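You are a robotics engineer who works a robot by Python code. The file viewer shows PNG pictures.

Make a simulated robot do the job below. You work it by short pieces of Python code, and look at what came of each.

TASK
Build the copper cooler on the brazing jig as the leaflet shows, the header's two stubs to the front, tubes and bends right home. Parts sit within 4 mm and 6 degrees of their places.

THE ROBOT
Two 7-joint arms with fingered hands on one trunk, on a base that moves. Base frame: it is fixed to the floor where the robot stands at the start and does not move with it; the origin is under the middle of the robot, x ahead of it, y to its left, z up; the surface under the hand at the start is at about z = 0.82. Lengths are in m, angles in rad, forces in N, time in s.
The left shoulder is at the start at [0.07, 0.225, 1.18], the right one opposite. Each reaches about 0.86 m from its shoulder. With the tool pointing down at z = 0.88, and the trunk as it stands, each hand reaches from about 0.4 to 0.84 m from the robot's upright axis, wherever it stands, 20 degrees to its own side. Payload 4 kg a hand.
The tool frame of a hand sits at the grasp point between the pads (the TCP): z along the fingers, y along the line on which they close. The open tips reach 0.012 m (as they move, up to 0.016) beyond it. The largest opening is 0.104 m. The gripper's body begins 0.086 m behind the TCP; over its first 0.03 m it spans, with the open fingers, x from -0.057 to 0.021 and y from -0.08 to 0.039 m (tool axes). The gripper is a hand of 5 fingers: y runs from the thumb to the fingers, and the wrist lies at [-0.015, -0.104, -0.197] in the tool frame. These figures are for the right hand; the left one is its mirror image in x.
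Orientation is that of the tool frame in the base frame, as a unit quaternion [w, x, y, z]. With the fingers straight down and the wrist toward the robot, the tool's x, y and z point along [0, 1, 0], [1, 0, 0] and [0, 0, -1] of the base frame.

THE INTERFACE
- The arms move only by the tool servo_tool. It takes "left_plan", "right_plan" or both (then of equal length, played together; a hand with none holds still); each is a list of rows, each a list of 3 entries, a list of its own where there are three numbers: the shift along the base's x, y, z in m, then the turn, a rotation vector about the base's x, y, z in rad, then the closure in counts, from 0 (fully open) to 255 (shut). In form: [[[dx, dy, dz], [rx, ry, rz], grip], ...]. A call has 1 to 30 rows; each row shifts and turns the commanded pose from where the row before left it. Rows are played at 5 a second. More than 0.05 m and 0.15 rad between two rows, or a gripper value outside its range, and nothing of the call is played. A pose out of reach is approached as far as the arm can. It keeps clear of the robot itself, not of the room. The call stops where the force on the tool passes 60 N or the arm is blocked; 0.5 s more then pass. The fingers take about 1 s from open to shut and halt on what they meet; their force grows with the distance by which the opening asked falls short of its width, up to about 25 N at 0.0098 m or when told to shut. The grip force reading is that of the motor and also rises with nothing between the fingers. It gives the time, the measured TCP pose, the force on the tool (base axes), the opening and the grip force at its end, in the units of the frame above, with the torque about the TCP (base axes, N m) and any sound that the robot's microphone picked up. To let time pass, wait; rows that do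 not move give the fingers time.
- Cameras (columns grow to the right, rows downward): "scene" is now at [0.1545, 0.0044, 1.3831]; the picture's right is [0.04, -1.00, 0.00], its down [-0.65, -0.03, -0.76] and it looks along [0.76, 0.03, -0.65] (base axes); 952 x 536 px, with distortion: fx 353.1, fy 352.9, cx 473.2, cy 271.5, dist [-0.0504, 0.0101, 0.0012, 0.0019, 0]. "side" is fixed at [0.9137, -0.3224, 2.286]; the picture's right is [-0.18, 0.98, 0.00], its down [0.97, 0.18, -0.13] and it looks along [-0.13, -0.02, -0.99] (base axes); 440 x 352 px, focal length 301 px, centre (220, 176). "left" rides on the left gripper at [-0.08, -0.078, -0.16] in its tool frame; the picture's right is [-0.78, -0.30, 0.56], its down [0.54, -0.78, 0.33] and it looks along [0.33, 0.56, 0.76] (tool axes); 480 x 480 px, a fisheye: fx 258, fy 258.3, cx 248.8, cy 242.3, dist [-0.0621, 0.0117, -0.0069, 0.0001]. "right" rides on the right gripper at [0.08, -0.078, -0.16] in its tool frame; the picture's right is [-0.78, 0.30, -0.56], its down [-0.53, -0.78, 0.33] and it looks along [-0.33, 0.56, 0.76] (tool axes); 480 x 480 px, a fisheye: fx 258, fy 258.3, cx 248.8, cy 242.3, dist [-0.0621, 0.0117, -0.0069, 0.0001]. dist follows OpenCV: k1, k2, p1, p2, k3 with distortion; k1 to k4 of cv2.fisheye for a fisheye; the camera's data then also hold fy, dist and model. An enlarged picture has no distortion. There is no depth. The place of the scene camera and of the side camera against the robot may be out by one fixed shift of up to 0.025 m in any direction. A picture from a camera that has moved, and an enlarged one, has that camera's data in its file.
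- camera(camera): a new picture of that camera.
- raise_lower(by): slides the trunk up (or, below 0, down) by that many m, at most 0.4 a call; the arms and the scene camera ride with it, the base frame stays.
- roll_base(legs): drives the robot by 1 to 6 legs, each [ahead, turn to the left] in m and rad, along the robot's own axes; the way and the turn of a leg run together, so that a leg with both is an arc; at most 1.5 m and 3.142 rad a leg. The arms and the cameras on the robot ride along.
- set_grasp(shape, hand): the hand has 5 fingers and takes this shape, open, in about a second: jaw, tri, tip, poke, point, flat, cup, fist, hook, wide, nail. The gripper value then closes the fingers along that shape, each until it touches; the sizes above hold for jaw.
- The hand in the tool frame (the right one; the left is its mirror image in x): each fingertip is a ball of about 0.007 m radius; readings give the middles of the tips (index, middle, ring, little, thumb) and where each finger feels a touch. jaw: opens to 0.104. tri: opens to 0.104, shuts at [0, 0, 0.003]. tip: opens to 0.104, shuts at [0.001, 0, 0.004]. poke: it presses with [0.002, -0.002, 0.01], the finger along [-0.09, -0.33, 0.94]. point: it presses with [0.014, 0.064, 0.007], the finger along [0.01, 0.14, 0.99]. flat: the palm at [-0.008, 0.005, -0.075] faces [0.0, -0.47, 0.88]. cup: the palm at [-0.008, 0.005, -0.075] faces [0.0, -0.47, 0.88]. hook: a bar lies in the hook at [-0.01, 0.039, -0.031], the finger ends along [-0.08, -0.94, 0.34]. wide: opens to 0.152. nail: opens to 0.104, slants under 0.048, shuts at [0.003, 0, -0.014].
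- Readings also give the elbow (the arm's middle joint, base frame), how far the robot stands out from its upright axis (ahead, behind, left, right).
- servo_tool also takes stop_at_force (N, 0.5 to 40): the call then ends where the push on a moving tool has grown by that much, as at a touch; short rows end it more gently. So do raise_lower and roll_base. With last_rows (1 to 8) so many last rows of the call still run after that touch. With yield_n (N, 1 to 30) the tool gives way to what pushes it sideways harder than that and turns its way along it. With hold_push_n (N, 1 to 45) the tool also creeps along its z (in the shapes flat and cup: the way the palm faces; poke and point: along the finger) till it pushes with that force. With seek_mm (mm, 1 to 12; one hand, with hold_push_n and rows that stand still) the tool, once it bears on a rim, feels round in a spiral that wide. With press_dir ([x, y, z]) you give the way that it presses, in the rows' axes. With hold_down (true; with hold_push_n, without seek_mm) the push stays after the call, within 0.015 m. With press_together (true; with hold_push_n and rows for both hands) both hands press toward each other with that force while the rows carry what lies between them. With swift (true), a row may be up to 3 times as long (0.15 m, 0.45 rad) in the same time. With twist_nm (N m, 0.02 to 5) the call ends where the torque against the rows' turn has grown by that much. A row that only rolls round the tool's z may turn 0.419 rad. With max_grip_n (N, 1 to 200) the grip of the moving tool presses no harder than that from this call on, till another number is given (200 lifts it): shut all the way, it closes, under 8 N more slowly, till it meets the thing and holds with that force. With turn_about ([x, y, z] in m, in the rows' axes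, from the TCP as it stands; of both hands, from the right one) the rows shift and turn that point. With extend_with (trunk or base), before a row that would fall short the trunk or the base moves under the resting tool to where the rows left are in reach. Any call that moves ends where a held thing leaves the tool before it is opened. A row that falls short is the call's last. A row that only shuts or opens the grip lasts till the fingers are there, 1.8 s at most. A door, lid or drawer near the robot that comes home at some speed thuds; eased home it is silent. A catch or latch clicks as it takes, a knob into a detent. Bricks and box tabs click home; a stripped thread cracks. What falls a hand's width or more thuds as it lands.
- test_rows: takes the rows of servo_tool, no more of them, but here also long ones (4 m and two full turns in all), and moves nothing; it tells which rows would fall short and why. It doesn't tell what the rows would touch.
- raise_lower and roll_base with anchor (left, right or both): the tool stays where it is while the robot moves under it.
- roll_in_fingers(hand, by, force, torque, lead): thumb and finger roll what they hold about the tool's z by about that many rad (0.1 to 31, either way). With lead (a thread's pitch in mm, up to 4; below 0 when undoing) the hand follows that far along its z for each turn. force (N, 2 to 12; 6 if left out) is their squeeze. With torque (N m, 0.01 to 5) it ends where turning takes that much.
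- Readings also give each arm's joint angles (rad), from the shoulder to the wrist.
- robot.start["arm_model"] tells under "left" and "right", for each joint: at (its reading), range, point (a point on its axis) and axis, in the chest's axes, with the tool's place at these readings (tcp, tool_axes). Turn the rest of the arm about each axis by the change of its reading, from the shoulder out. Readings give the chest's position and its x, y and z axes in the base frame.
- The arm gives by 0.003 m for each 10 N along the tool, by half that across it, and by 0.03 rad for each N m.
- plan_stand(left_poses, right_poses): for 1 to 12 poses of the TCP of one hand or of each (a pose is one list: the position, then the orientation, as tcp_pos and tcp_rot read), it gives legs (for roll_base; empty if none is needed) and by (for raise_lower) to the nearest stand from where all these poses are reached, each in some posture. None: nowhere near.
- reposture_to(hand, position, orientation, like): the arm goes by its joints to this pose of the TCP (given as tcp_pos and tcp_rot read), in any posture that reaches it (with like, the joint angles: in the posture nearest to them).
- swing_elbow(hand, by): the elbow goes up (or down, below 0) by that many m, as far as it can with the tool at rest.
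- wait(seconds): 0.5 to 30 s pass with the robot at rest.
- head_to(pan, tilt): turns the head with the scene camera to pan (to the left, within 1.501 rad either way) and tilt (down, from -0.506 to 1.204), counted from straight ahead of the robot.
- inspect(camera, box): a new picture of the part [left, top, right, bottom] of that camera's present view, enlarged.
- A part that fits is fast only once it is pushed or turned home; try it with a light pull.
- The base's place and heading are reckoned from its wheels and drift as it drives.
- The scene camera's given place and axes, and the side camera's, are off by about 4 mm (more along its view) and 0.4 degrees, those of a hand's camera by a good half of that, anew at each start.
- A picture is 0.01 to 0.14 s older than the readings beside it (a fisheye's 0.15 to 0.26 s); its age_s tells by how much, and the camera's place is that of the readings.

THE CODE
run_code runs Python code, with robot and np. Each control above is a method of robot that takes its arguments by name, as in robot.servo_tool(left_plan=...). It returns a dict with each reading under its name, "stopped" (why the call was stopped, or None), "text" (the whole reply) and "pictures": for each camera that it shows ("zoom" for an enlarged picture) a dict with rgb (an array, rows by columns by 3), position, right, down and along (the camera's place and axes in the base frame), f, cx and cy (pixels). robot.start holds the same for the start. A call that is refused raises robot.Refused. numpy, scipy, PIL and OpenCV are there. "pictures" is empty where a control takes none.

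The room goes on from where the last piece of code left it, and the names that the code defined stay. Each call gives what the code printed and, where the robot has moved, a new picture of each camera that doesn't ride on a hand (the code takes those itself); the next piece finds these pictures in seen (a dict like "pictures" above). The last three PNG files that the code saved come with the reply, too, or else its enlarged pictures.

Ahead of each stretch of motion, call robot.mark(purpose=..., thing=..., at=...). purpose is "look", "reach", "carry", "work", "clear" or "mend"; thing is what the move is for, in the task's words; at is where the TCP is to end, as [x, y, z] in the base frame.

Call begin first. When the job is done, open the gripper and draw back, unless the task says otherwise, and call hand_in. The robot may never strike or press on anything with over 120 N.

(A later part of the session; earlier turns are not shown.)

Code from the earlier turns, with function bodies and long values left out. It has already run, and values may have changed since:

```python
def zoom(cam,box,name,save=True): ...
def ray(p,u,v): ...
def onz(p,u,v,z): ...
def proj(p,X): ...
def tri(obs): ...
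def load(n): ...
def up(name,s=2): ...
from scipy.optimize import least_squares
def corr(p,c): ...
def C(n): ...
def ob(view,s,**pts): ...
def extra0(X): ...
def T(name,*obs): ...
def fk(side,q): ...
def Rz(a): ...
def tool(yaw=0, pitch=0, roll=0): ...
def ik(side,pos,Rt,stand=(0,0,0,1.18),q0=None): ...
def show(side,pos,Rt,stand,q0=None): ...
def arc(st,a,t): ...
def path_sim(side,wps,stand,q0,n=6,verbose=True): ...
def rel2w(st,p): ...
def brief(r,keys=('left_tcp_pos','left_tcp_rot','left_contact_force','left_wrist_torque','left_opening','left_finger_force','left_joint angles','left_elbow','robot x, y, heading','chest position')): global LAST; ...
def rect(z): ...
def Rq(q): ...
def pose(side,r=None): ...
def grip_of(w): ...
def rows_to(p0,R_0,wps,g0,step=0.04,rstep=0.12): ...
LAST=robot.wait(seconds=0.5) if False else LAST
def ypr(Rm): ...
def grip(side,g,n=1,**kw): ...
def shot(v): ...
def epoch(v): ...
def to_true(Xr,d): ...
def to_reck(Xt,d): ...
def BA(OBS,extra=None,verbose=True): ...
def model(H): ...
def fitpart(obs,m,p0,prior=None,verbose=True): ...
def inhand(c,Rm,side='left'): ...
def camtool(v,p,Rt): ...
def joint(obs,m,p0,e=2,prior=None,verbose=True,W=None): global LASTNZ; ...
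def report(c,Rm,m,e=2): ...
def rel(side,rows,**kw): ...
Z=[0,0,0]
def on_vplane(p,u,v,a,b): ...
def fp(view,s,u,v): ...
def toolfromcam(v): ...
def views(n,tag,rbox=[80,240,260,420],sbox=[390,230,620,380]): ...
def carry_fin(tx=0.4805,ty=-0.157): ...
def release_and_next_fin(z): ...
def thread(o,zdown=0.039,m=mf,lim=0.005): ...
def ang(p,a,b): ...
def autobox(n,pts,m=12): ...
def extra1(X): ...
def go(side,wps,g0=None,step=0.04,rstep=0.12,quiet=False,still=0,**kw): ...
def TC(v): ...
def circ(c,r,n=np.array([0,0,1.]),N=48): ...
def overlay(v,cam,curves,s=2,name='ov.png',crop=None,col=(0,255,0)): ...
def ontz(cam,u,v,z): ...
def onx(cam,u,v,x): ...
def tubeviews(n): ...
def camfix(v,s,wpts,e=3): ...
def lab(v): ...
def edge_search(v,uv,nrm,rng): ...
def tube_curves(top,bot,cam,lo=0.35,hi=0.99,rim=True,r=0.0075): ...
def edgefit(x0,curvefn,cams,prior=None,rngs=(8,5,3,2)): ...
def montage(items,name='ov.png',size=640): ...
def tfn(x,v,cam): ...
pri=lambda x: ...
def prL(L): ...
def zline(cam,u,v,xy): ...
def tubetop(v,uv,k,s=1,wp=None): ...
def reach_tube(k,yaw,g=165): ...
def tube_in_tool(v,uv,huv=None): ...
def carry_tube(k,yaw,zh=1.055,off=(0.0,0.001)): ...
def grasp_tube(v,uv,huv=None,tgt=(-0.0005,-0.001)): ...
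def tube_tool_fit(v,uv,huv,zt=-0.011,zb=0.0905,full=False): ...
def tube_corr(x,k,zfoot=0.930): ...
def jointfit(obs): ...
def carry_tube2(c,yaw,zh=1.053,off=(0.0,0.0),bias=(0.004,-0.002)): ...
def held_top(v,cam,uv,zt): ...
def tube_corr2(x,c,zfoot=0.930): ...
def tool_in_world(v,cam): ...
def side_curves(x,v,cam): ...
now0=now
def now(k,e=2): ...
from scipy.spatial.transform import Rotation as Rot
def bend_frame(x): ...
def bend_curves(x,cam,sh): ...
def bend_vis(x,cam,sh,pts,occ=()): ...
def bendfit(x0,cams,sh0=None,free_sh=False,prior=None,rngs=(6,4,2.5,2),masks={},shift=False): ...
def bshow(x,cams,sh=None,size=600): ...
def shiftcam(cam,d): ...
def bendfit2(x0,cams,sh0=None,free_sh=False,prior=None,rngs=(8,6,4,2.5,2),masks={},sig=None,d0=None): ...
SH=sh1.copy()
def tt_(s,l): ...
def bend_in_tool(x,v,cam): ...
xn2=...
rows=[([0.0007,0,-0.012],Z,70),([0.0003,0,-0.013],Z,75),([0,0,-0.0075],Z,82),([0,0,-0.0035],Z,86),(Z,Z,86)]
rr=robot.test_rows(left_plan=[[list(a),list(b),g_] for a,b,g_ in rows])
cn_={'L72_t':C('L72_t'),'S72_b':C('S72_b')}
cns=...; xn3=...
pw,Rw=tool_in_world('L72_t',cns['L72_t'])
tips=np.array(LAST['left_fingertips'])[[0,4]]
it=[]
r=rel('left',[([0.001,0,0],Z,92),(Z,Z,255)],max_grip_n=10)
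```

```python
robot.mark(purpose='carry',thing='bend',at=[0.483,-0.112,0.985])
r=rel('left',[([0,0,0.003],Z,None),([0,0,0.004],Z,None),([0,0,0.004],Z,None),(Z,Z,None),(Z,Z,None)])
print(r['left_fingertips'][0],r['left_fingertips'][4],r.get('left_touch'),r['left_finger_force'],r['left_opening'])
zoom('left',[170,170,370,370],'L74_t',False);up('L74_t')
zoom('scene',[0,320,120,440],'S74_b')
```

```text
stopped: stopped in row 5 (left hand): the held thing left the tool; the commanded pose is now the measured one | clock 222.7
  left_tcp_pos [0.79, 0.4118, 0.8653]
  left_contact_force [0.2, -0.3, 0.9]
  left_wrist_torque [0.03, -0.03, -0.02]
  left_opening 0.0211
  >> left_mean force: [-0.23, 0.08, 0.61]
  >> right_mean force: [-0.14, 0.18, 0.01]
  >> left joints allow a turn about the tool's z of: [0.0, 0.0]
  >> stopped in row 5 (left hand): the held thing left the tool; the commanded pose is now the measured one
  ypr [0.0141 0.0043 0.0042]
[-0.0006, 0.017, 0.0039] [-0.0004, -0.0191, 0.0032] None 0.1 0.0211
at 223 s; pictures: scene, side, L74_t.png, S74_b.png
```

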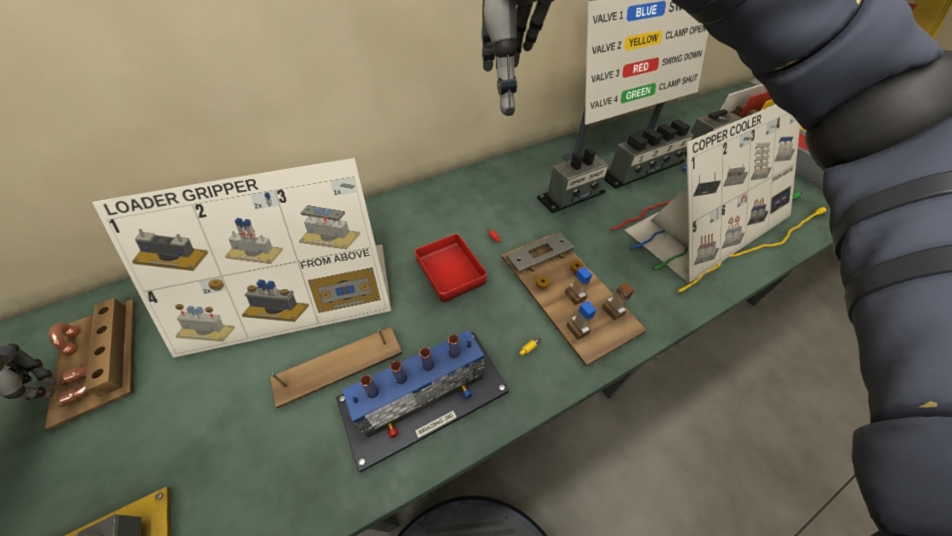

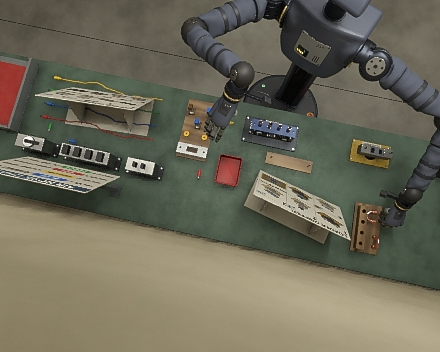

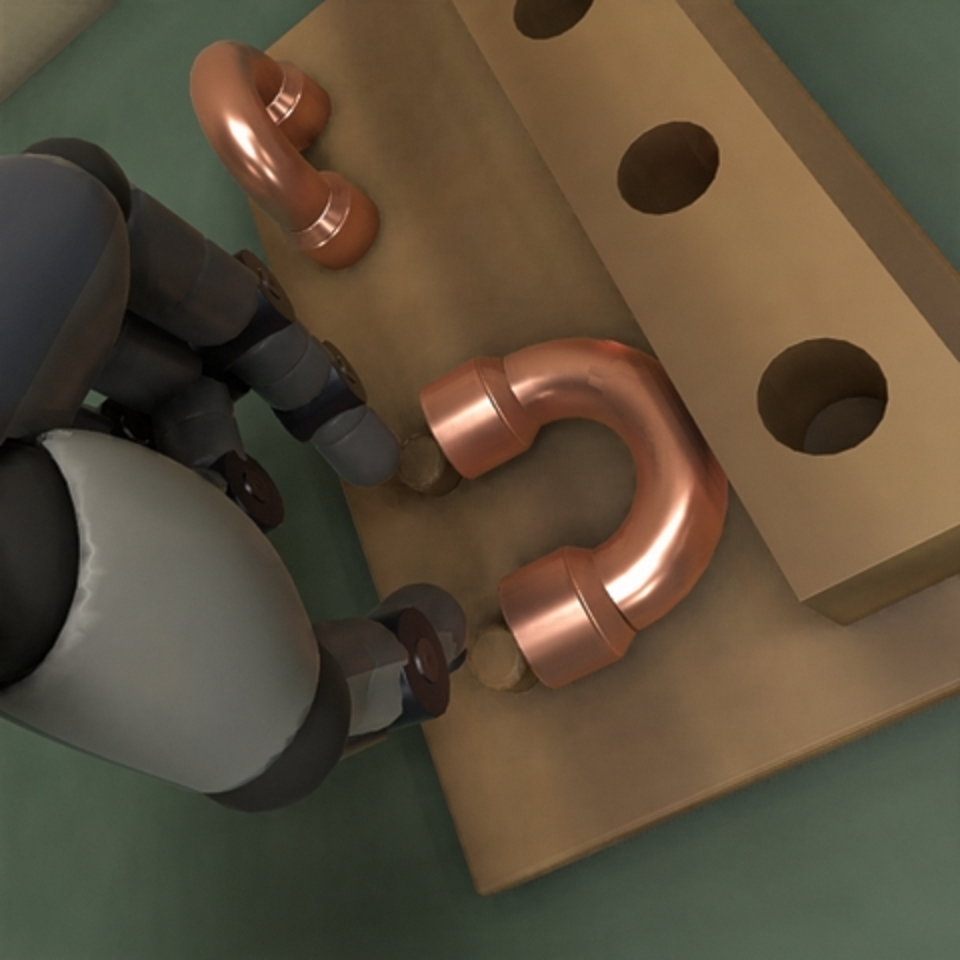

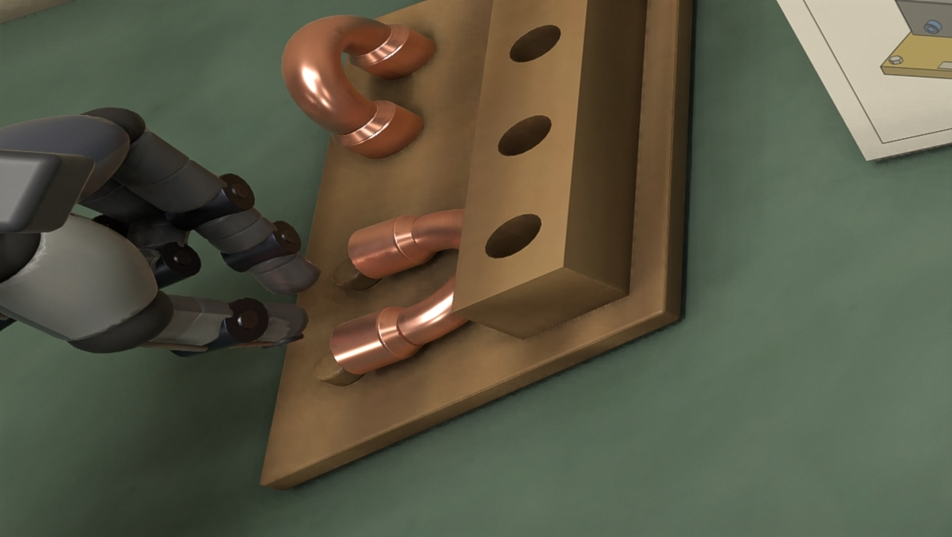

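```python
cL=C('L74_t'); cS=shiftcam(C('S74_b'),[-0.0006,-0.0003,-0.0009])
a=onz(cL,470/2,420/2,0.840); b=onz(cL,555/2,622/2,0.840); print(a,b,np.linalg.norm(a-b))
x0=np.r_[(a+b)[:2]/2+[0,0.0065],0.840,0,np.pi/2,0]
cl_={'L74_t':cL,'S74_b':cS}
mS={'S74_b':lambda uv:uv[:,0]<450}
xl,_,cls=bendfit2(x0,cl_,sig={'L74_t':0.0006,'S74_b':0.001},rngs=(10,8,6,4,2.5,2),masks=mS)
o,Rb=bend_frame(xl); print(xl,'\nlong',Rb[:,0],'up',Rb[:,2],'arch top',o+Rb@[0,0,0.0395])
bshow(xl,cls,size=800)
print('block corner top',onz(cL,801/2,600/2,0.860),onz(cL,452/2,0,0.860),'foot',onz(cL,848/2,625/2,0.829), tri([(cL,801/2,600/2),(cS,453,313)]))
print('pegs',tri([(cL,420/2,460/2),(cS,344,271)]),tri([(cL,497/2,655/2),(cS,328,367)]))
```

```text
[0.8139 0.3977 0.84  ] [0.7685 0.3971 0.84  ] 0.045395946537569856
 bend fit median |r| 0.21 cam shifts [-0.3 -0.1 -0.4  0.9  0.2  1. ]
[0.7896 0.4014 0.8435 0.0217 1.6819 0.0408] 
long [ 0.9997  0.0246 -0.0026] up [ 0.0241 -0.9935 -0.1114] arch top [0.7905 0.3622 0.8391]
block corner top [0.7499 0.3532 0.86  ] [0.8977 0.3565 0.86  ] foot [0.7495 0.3525 0.829 ] (array([0.7494, 0.3535, 0.8604]), [0.0005, 0.0005])
pegs (array([0.8119, 0.4131, 0.8382]), [0.0011, 0.0011]) (array([0.7682, 0.4127, 0.8366]), [0.001, 0.001])
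at 223 s; pictures: ov.png
```

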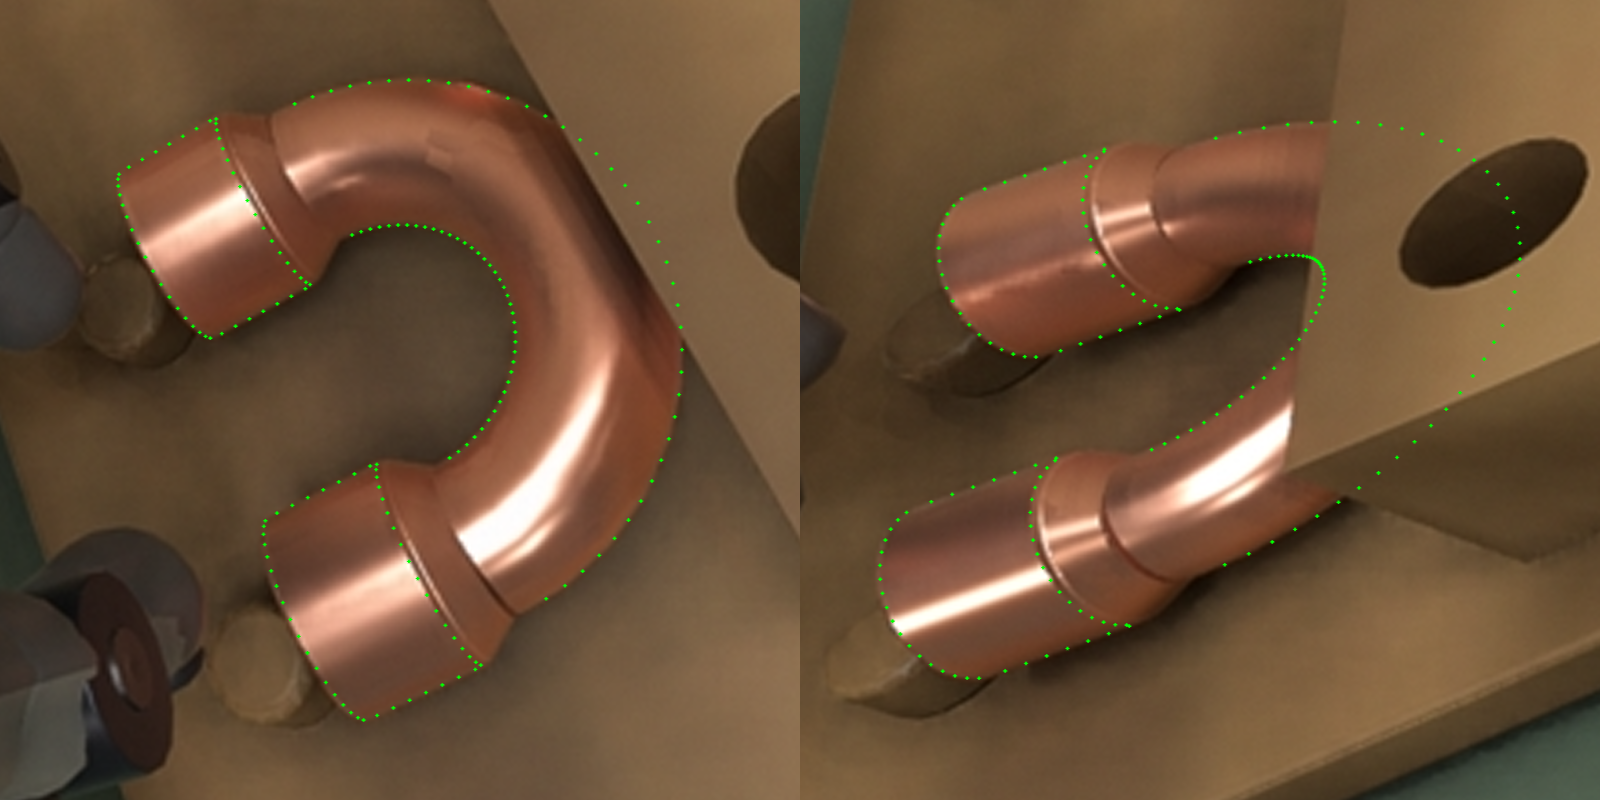

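```python
def Rpick(al,long):
    y=np.array([long[0],long[1],0.]); y/=np.linalg.norm(y); n=np.array([-y[1],y[0],0]); z=n*np.sin(al)-np.array([0,0,1.])*np.cos(al)
    return np.stack([np.cross(y,z),y,z],1)
def Rbend_at(dirv):
    a=np.array([dirv[0],dirv[1],0.]); a/=np.linalg.norm(a); u=np.array([0,0,1.]); return np.stack([a,np.cross(u,a),u],1)
o,Rb=bend_frame(xl); G=o+Rb@[0,0,0.0065]
p,Rt=pose('left')
for al in (35,42):
  Rp=Rpick(np.radians(al),Rb[:,0]); tp=G-Rp@[0,0,0.004]
  for nm,c,sg in (('12',(0.4835,-0.112),-1),('34',(0.482,-0.2),-1),('12r',(0.4835,-0.112),1)):
    Rq=Rbend_at([0.016*sg,sg])@Rb.T@Rp
    mid=Rot.from_matrix(Rp)*Rot.from_rotvec((Rot.from_matrix(Rp).inv()*Rot.from_matrix(Rq)).as_rotvec()*0.5)
    wps=[(tp-Rp[:,2]*0.04,Rp,70,0.05),(tp,Rp,70,0.05),(tp+[0,0.005,0.07],Rp,70,0.1),([0.66,0.16,1.02],mid.as_matrix(),70,0.1),([c[0]+0.02,c[1]+0.01,1.01],Rq,70,0.1),([c[0],c[1],0.965],Rq,70,0.1)]
    rows=rows_to(p,Rt,wps,190,0.1,0.3)
    try:
        rr=robot.test_rows(left_plan=rows); print(al,nm,len(rows),'z axis',Rq[:,2],rr['text'][:330].split('\nleft fing')[0])
    except Exception as e: print(al,nm,e)
```

```text
35 12 14 z axis [-0.8779  0.0119 -0.4788] every row is in reach
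35 34 14 z axis [-0.8779  0.0119 -0.4788] every row is in reach
35 12r 14 z axis [ 0.8779 -0.0119 -0.4788] left hand would fall short: row 10, 11, 12, 13, 14 (row 10: joint 4, 6 at its end (1 is at the shoulder); short by 0.058 m and 0.209 rad; the last pose is in reach with the trunk moved by -0.05 m; with extend_with the robot looks for a place from which the rows are in reach)
42 12 14 z axis [-0.813   0.0111 -0.5822] every row is in reach
42 34 14 z axis [-0.813   0.0111 -0.5822] every row is in reach
42 12r 14 z axis [ 0.813  -0.0111 -0.5822] left hand would fall short: row 12, 13, 14 (row 12: the arm would meet the robot's body; short by 0.004 m and 0.017 rad; the last pose is in reach with the trunk moved by -0.1 m; with extend_with the robot looks for a place from which the rows are in reach)
at 223 s; pictures: scene, side
```

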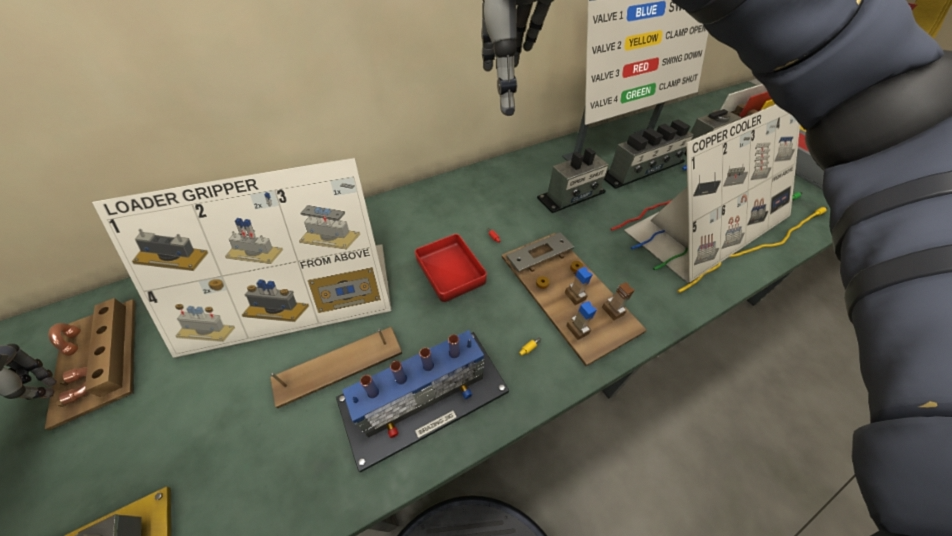

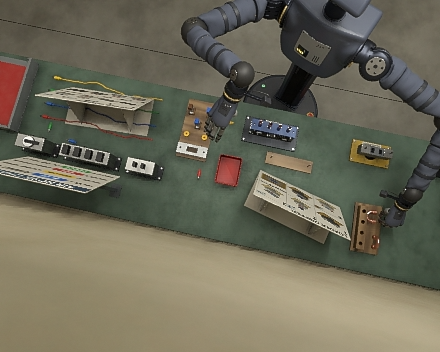

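```python
Rp=Rpick(np.radians(40),Rb[:,0]); tp=G-Rp@[0,0,0.004]; print(tp)
robot.mark(purpose='mend',thing='bend',at=list(map(float,tp)))
p,Rt=pose('left')
r=go('left',[([0.790,0.397,0.877],Rpick(np.radians(20),Rb[:,0]),90),(tp-Rp[:,2]*0.024+[0,0,0.002],Rp,60)],g0=195,still=2,rstep=0.125)
print(r['left_fingertips'])
zoom('left',[170,170,370,370],'L75_t',False);up('L75_t')
zoom('scene',[0,320,140,440],'S75_b')
```

```text
[0.7898 0.3924 0.8459]
Traceback (most recent call last):
  File "code154", line 3, in <module>
    p,Rt=pose('left')
         ~~~~^^^^^^^^
  File "code21", line 7, in pose
    r=r or LAST; return np.array(r[side+'_tcp_pos']),Rq(r[side+'_tcp_rot'])
                                                     ~~^^^^^^^^^^^^^^^^^^^^
TypeError: 'numpy.ndarray' object is not callable
at 223 s; pictures: none, as the robot has not moved
```

```python
def Rq(q): return Rot.from_quat([q[1],q[2],q[3],q[0]]).as_matrix()
import types
used=set()
for f in [go,rel,grip,pose,rows_to,tool,ypr,brief,zoom,up,C,TC,corr,proj,ray,onz,tri,now0,to_reck,toolfromcam,lab,edge_search]:
    used|={n for n in f.__code__.co_names if n in globals()}
print({n:type(globals()[n]).__name__ for n in used if not isinstance(globals()[n],(types.FunctionType,types.ModuleType))})
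p,Rt=pose('left'); print(p,ypr(Rt))
r=go('left',[([0.790,0.397,0.877],Rpick(np.radians(20),Rb[:,0]),90),(tp-Rp[:,2]*0.024+[0,0,0.002],Rp,60)],g0=195,still=2,rstep=0.125)
print(r['left_fingertips'])
zoom('left',[170,170,370,370],'L75_t',False);up('L75_t')
zoom('scene',[0,320,140,440],'S75_b')
```

```text
{'Rot': 'type', 'robot': 'Robot', 'DR': 'dict', 'LAST': 'dict', 'MR': 'ndarray', 'X': 'dict', 'R0': 'ndarray', 'P': 'dict', 'GR': 'dict', 'MT': 'ndarray', 'Z': 'list', 'cal': 'dict'}
[0.79   0.4118 0.8653] [0.0141 0.0043 0.0042]
stopped: None | clock 225.1
  left_tcp_pos [0.7894, 0.3776, 0.8656]
  left_contact_force [0.2, 0.2, -0.5]
  left_wrist_torque [0.01, -0.02, 0.0]
  left_opening 0.0816
  left_finger_force 0.1
  left_joint angles [0.85, 1.375, -1.438, 1.55, 0.358, -1.072, 0.991]
  left_elbow [0.4646, 0.3921, 1.1991]
  chest position [0.1267, -0.0549, 1.2516]
  >> left_mean force: [0.39, 0.79, 0.22]
  >> right_mean force: [0.1, -0.25, 0.17]
  >> left joints allow a turn about the tool's z of: [2.094, -2.094]
  ypr [ 0.0273 -0.0006  0.7003]
[[-0.0002, 0.048, 0.004], [0.0095, -0.0037, -0.0475], [0.0252, -0.0075, -0.0554], [0.0362, -0.009, -0.0606], [-0.0001, -0.048, 0.0028]]
at 225 s; pictures: scene, side, L75_t.png, S75_b.png
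```

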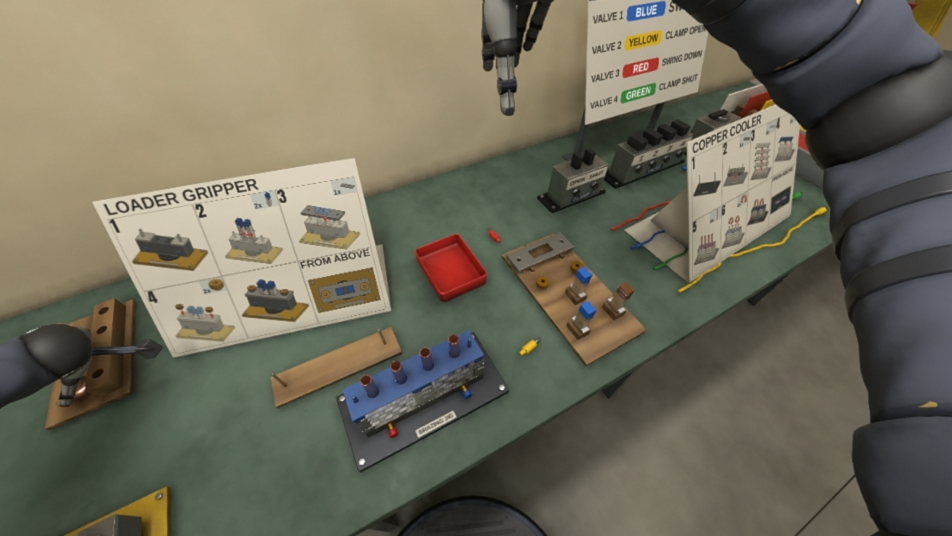

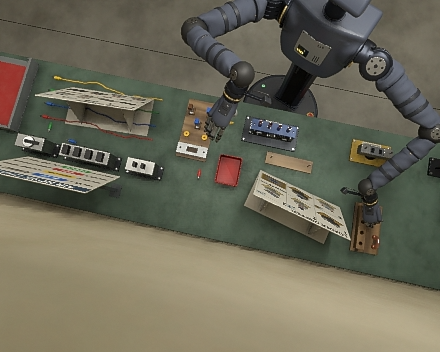

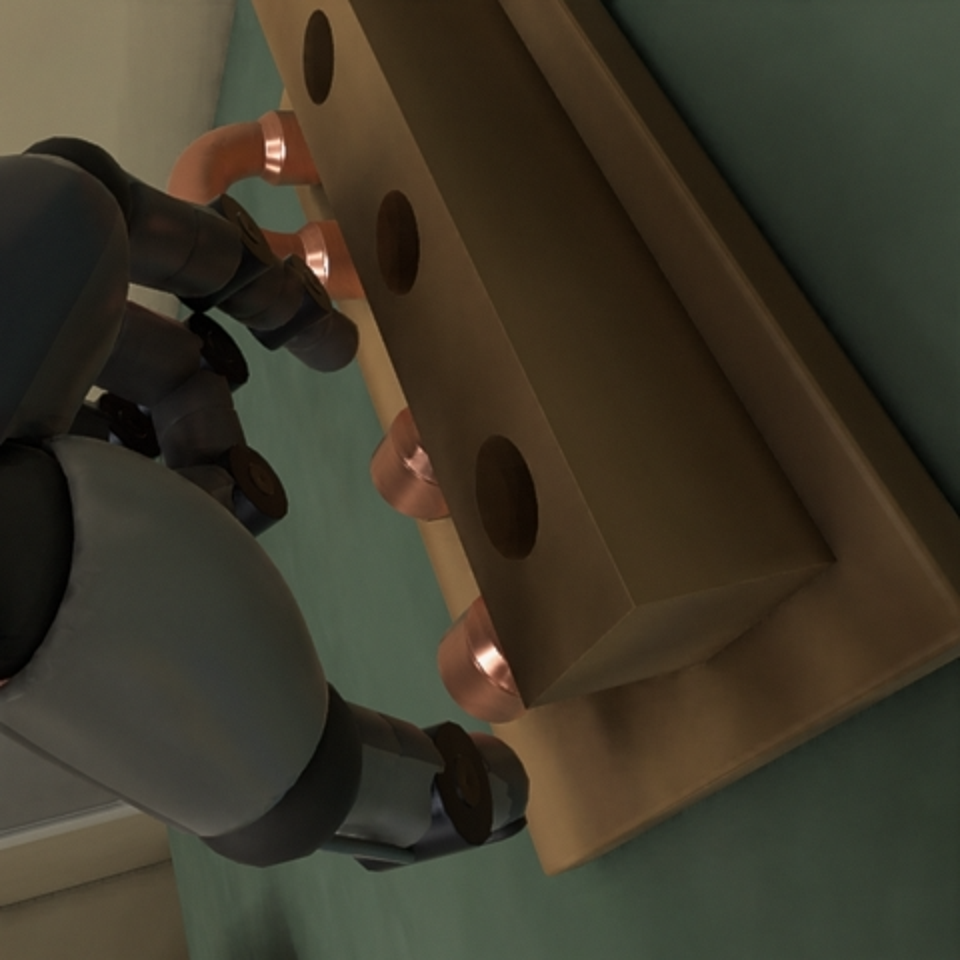

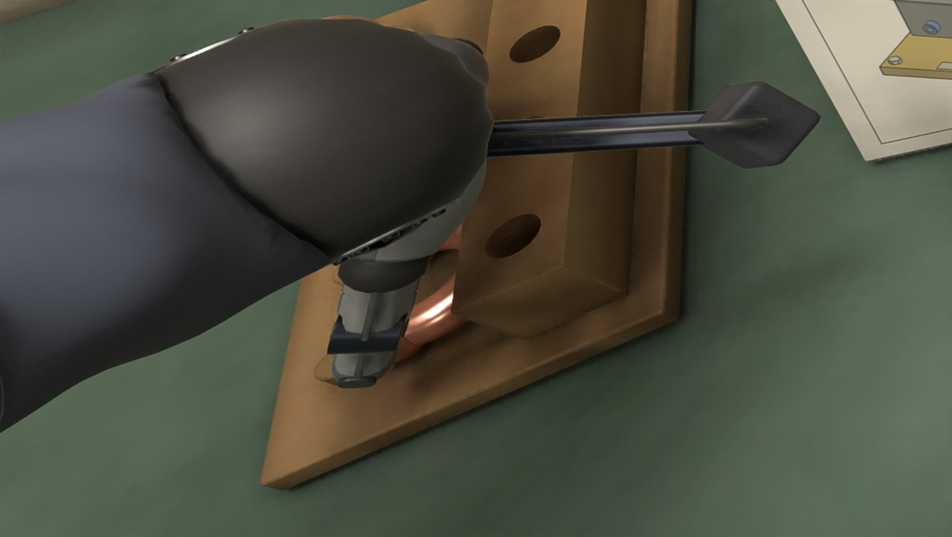

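```python
c75=C('L75_t'); c74=C('L74_t')
print('corner',tri([(c74,801/2,600/2),(c75,526/2,707/2)]),'hole1',tri([(c74,822/2,396/2),(c75,507/2,496/2)]),'hole2',tri([(c74,668/2,168/2),(c75,398/2,242/2)]),'board',tri([(c74,482/2,893/2),(c75,552/2,874/2)]))
m75=lambda uv:(uv[:,0]<263-(353.5-uv[:,1])*0.389-3)
cl_={'L74_t':c74,'L75_t':c75,'S74_b':cS}
xl2,_,cls=bendfit2(xl,cl_,sig={'L74_t':0.001,'L75_t':0.001,'S74_b':0.002},rngs=(6,4,2.5,2),masks={'S74_b':mS['S74_b'],'L75_t':m75})
o,Rb=bend_frame(xl2); print(xl2)
pw,Rw=tool_in_world('L75_t',cls['L75_t']); G=o+Rb@[0,0,0.0065]; print('G',G,'in tool',Rw.T@(G-pw),'world delta',G-(pw+Rw@[0,0,0.004]),'long',Rw.T@Rb[:,0])
bshow(xl2,{k:cls[k] for k in ('L74_t','L75_t')},size=800)
```

```text
corner (array([0.7486, 0.3525, 0.8652]), [0.0002, 0.0002]) hole1 (array([0.7736, 0.3354, 0.8648]), [0.0002, 0.0002]) hole2 (array([0.8233, 0.3365, 0.8649]), [0.0002, 0.0002]) board (array([0.7323, 0.4335, 0.8314]), [0.0003, 0.0003])
 bend fit median |r| 0.20 cam shifts [-0.4  0.  -0.1  0.2 -0.2 -0.2  1.1  0.6  1.4]
[0.7892 0.4014 0.8445 0.0207 1.6859 0.0435]
G [0.7894 0.395  0.8437] in tool [-0.0008 -0.0007  0.0283] world delta [-0.0011  0.015  -0.0192] long [-0.0017  1.      0.0024]
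at 225 s; pictures: ov.png
```

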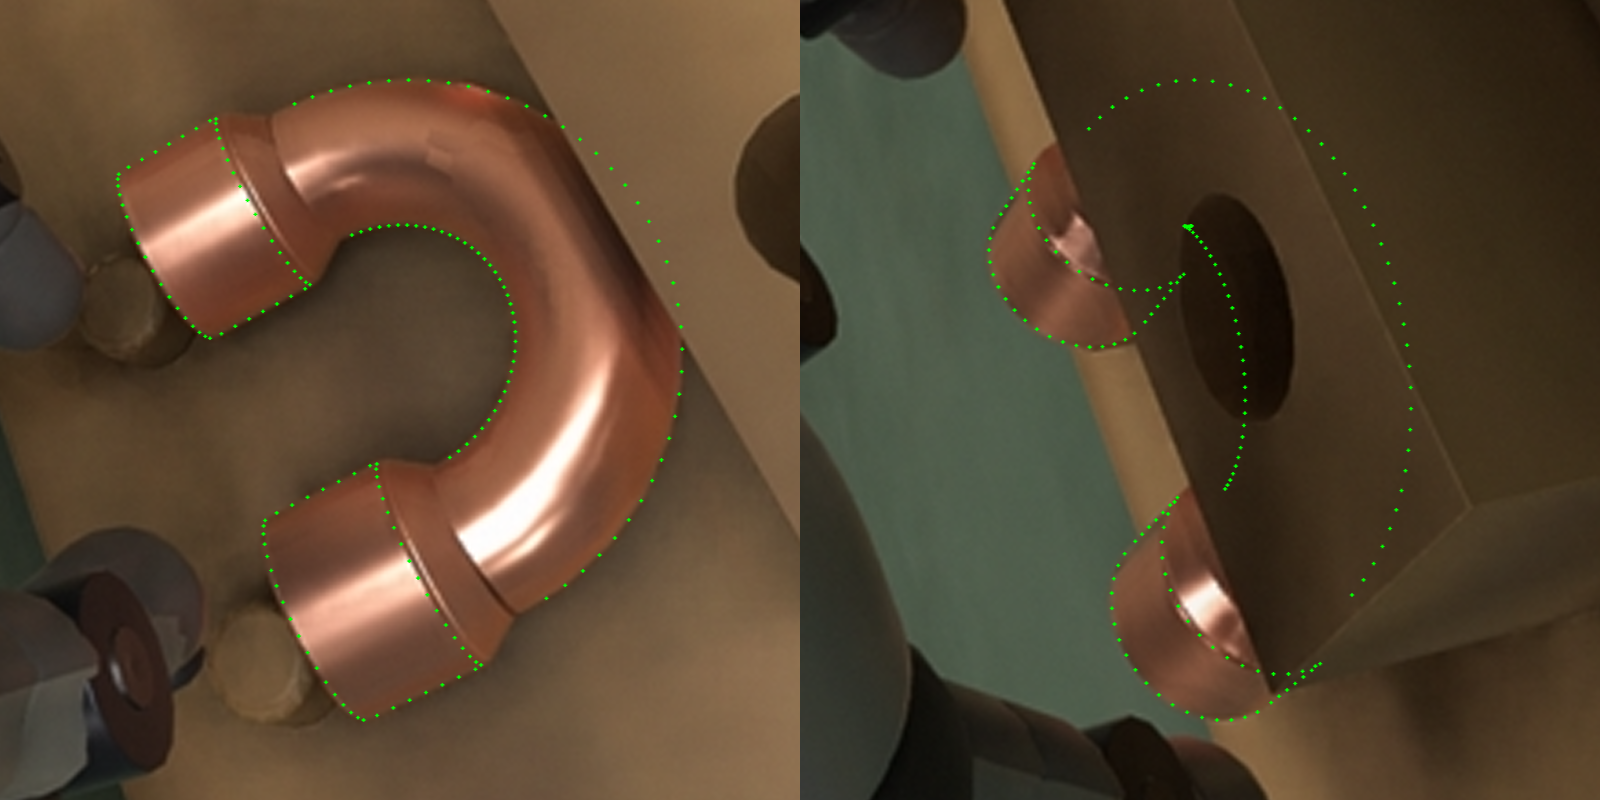

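```python
d=np.array([-0.0005,0.015,-0.0195])
r=rel('left',[(d*0.4,Z,62),(d*0.3,Z,66),(d*0.2,Z,70),(d*0.1,Z,72),(Z,Z,72),(Z,Z,72)],stop_at_force=4)
print(r['left_fingertips'],r.get('left_touch'))
zoom('left',[170,170,370,370],'L76_t',False);up('L76_t')
zoom('scene',[0,320,140,440],'S76_b')
```

```text
stopped: None | clock 226.8
  left_tcp_pos [0.7895, 0.3928, 0.8468]
  left_contact_force [0.6, -0.4, 0.0]
  left_wrist_torque [0.0, -0.01, 0.01]
  left_opening 0.0742
  >> left_mean force: [0.04, 0.18, -0.3]
  >> right_mean force: [0.21, 0.01, -0.02]
  >> left joints allow a turn about the tool's z of: [1.92, -2.094]
  ypr [ 0.0283 -0.0033  0.6977]
[[-0.0001, 0.0441, 0.0032], [0.0095, -0.0037, -0.0475], [0.0252, -0.0075, -0.0554], [0.0364, -0.008, -0.0614], [-0.0004, -0.0447, 0.0026]] None
at 227 s; pictures: scene, side, L76_t.png, S76_b.png
```

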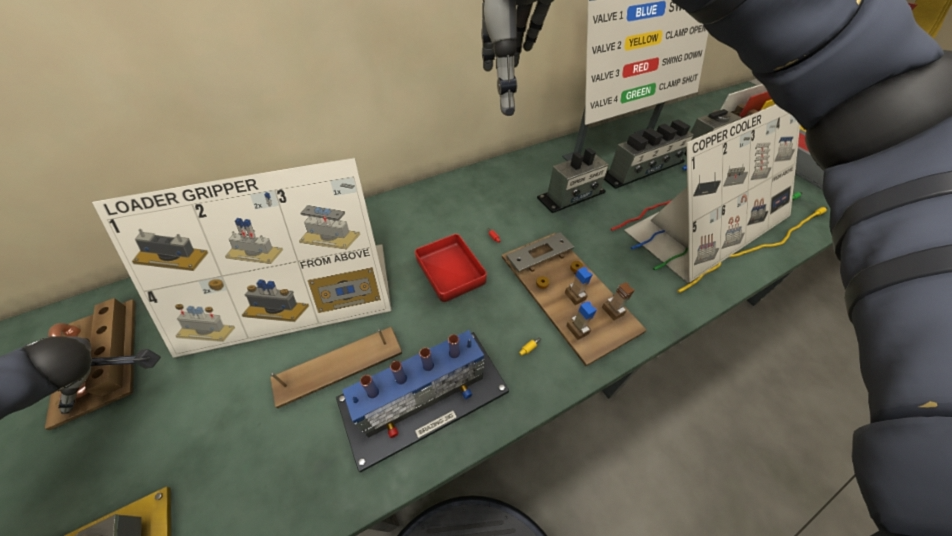

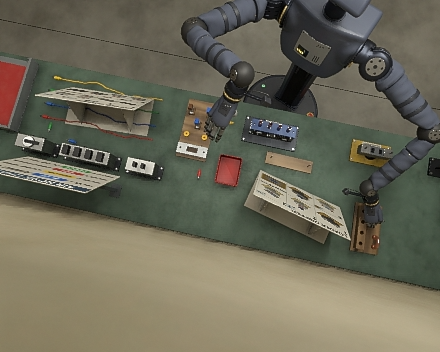

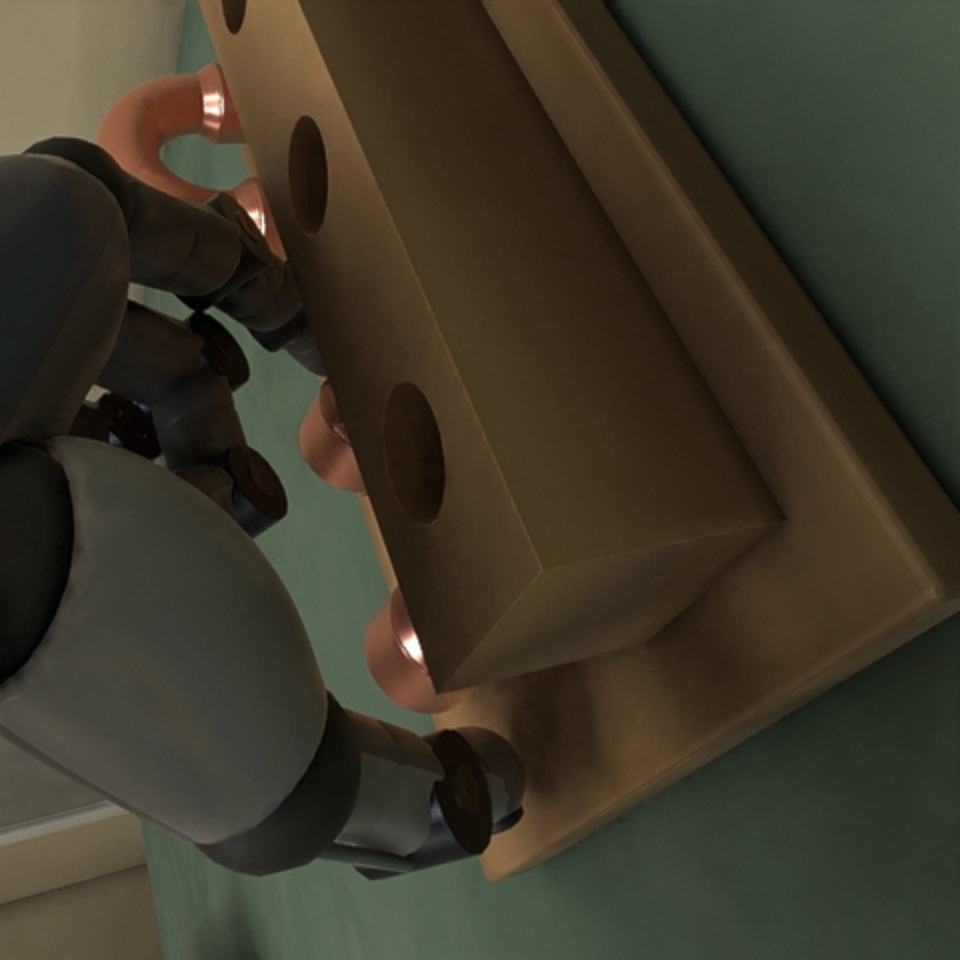

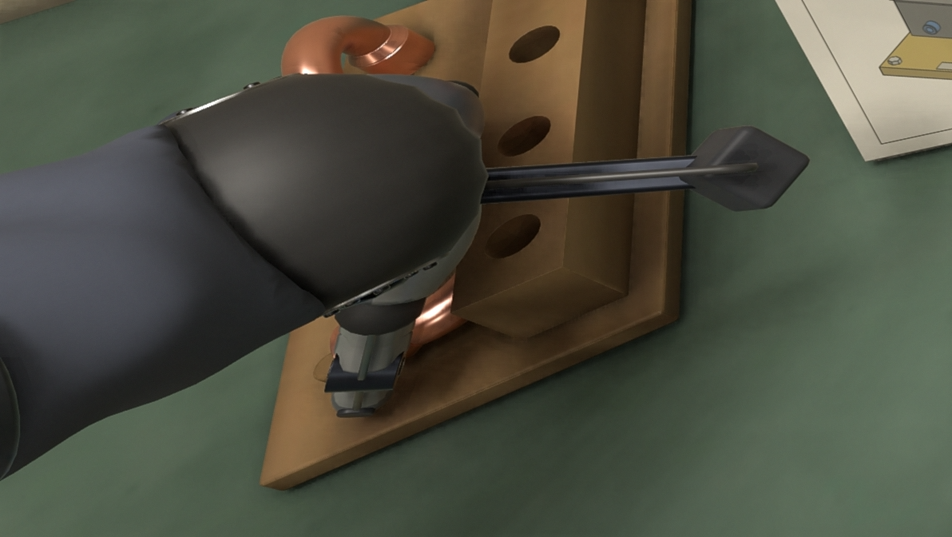

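```python
c76=C('L76_t')
m76=lambda uv:(uv[:,0]<220-(346-uv[:,1])*0.39-3)
fix=lambda x:(x[:6]-xl2)/0.00005
_,_,c2_=bendfit2(xl2,{'L76_t':c76},prior=fix,sig={'L76_t':0.001},rngs=(6,4,2.5,2),masks={'L76_t':m76})
cc=c2_['L76_t']
LM=[tri([(cls['L74_t'],801/2,600/2),(cls['L75_t'],526/2,707/2)])[0],tri([(cls['L74_t'],822/2,396/2),(cls['L75_t'],507/2,496/2)])[0],tri([(cls['L74_t'],668/2,168/2),(cls['L75_t'],398/2,242/2)])[0],tri([(cls['L74_t'],482/2,893/2),(cls['L75_t'],552/2,874/2)])[0]]
UV=np.array([(440,692),(414,453),(308,175),(495,881)])/2
s=least_squares(lambda d:(proj(shiftcam(c76,d),LM)-UV).ravel(),np.zeros(3),x_scale=0.001); print('landmark shift',s.x,s.fun)
for cam in (cc,shiftcam(c76,s.x)):
    pw,Rw=tool_in_world('L76_t',cam); tips=pw+np.array([[-0.0003,0.037,0.0038],[-0.0002,-0.037,0.003]])@Rw.T
    print('tips in bend frame (long, across, h)',(tips-o)@Rb)
print('across dir',Rb[:,1])
tips=pw+np.array(LAST['left_fingertips'])[[0,4]]@Rw.T
cS6=shiftcam(C('S76_b'),[0.0005,0.0003,0.0005])
it=[]
for v,c in (('L76_t',cc),('S76_b',cS6)):
    pts=np.vstack(bend_curves(xl2,c,SH)); cu=[pts[bend_vis(xl2,c,SH,pts)]]
    for w in tips: cu.append(circ(w,0.007,n=w-c['position'],N=30))
    it.append((v,c,cu))
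montage(it,size=800)
```

```text
bend fit median |r| 0.17 cam shifts [0.3 0.2 0.6]
landmark shift [0.0006 0.0009 0.0005] [-1.413   0.673   0.7974 -0.5949  0.6414  0.0844  0.1363 -0.2254]
tips in bend frame (long, across, h) [[ 0.0367  0.0001  0.0068]
 [-0.0373  0.0006  0.0071]]
tips in bend frame (long, across, h) [[ 0.037  -0.0001  0.0061]
 [-0.037   0.0005  0.0064]]
across dir [ 0.0081 -0.1152  0.9933]
at 227 s; pictures: ov.png
```

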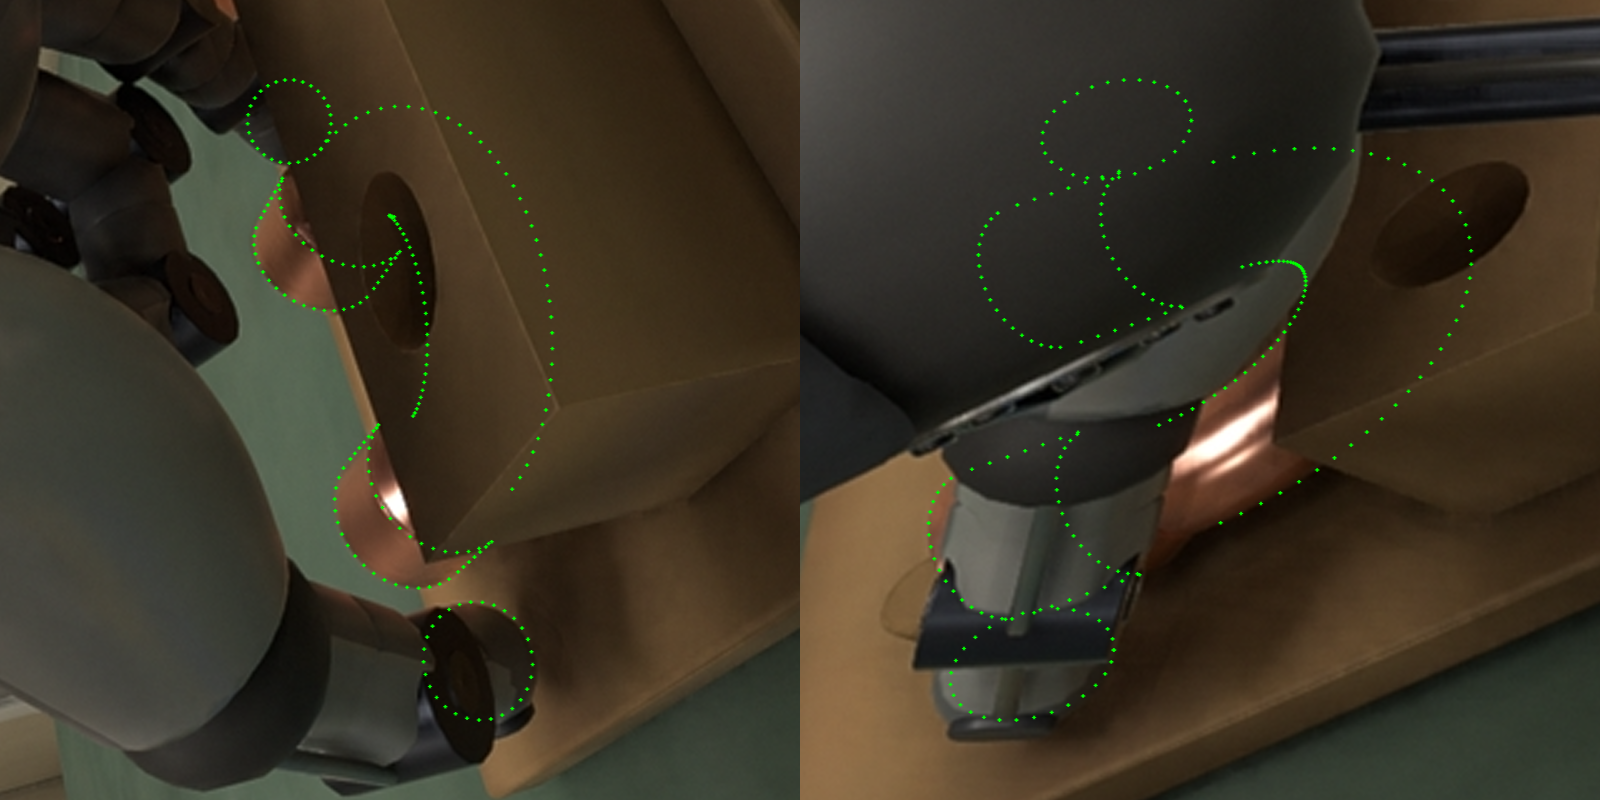

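```python
r=rel('left',[([0,0,-0.0006],Z,80),(Z,Z,255)],max_grip_n=12)
print(r['left_fingertips'][0],r['left_fingertips'][4],r.get('left_touch'),r['left_finger_force'],r['left_opening'])
zoom('left',[170,170,370,370],'L77_t',False);up('L77_t')
```

```text
stopped: None | clock 227.8
  left_tcp_pos [0.7897, 0.3927, 0.8467]
  left_contact_force [0.4, 1.3, 0.0]
  left_wrist_torque [-0.03, 0.04, -0.01]
  left_opening 0.0607
  >> left_touch: [[-0.0004, 0.0338, 0.0026], -, -, -, [-0.0013, -0.0322, 0.0043]]
  >> left joints allow a turn about the tool's z of: [1.92, -2.094]
  ypr [ 0.0283 -0.0033  0.6977]
[0.0008, 0.0375, 0.0039] [-0.0008, -0.0374, 0.003] [[-0.0004, 0.0338, 0.0026], None, None, None, [-0.0013, -0.0322, 0.0043]] 11.9 0.0607
at 228 s; pictures: scene, side, L77_t.png
```

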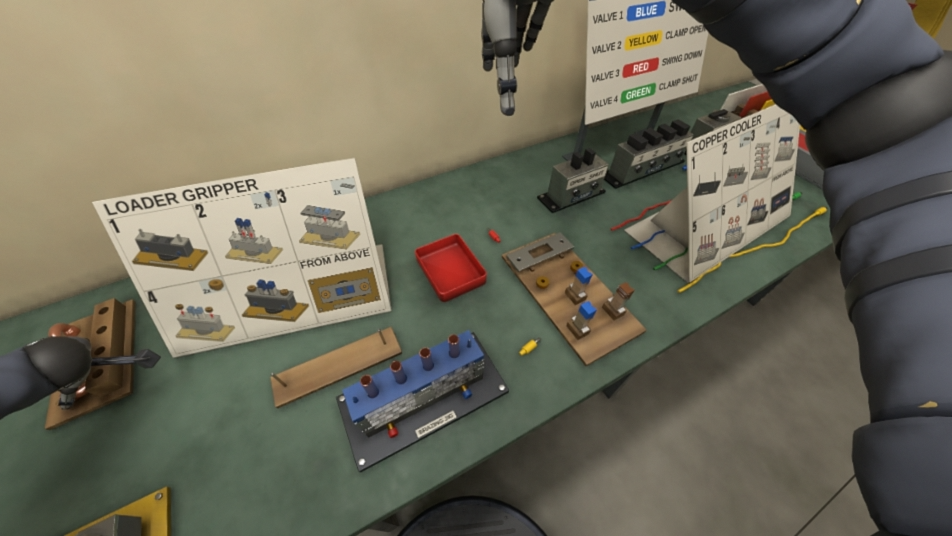

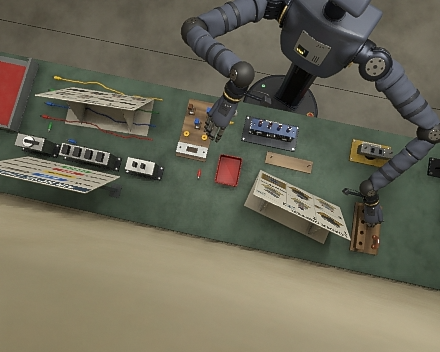

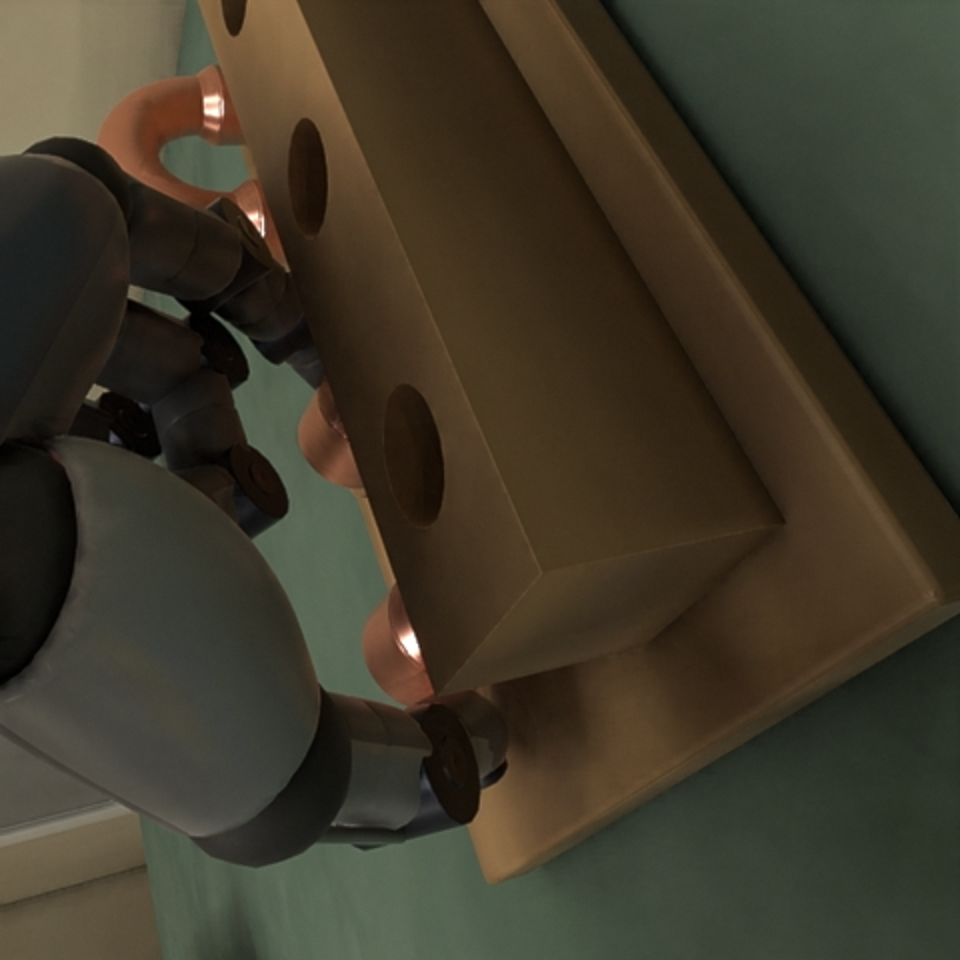

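```python
robot.mark(purpose='mend',thing='bend',at=[0.4835,-0.112,0.968])
r=rel('left',[([0,0.001,0.002],Z,None),([0,0.0015,0.004],Z,None),([0,0.001,0.005],Z,None),(Z,Z,None),(Z,Z,None),(Z,Z,None)])
print(r['left_fingertips'][0],r['left_fingertips'][4],r.get('left_touch'),r['left_finger_force'],r['left_opening'])
zoom('left',[170,170,370,370],'L78_t',False);up('L78_t')
zoom('scene',[0,320,140,440],'S78_b')
```

```text
stopped: None | clock 229.3
  left_tcp_pos [0.7896, 0.3953, 0.8574]
  left_contact_force [0.4, 0.5, -0.1]
  left_wrist_torque [0.03, 0.01, 0.02]
  left_opening 0.06
  >> left_mean force: [-0.06, -0.05, -0.54]
  >> left_touch: [[0.0009, 0.0341, 0.0025], -, -, -, [-0.0016, -0.0316, 0.0036]]
  >> right_mean force: [-0.05, 0.13, -0.01]
  >> left joints allow a turn about the tool's z of: [2.094, -2.094]
  ypr [ 0.0283 -0.0033  0.6977]
[0.0008, 0.0375, 0.0039] [-0.0008, -0.0374, 0.003] [[0.0009, 0.0341, 0.0025], None, None, None, [-0.0016, -0.0316, 0.0036]] 12.3 0.06
at 229 s; pictures: scene, side, L78_t.png, S78_b.png
```

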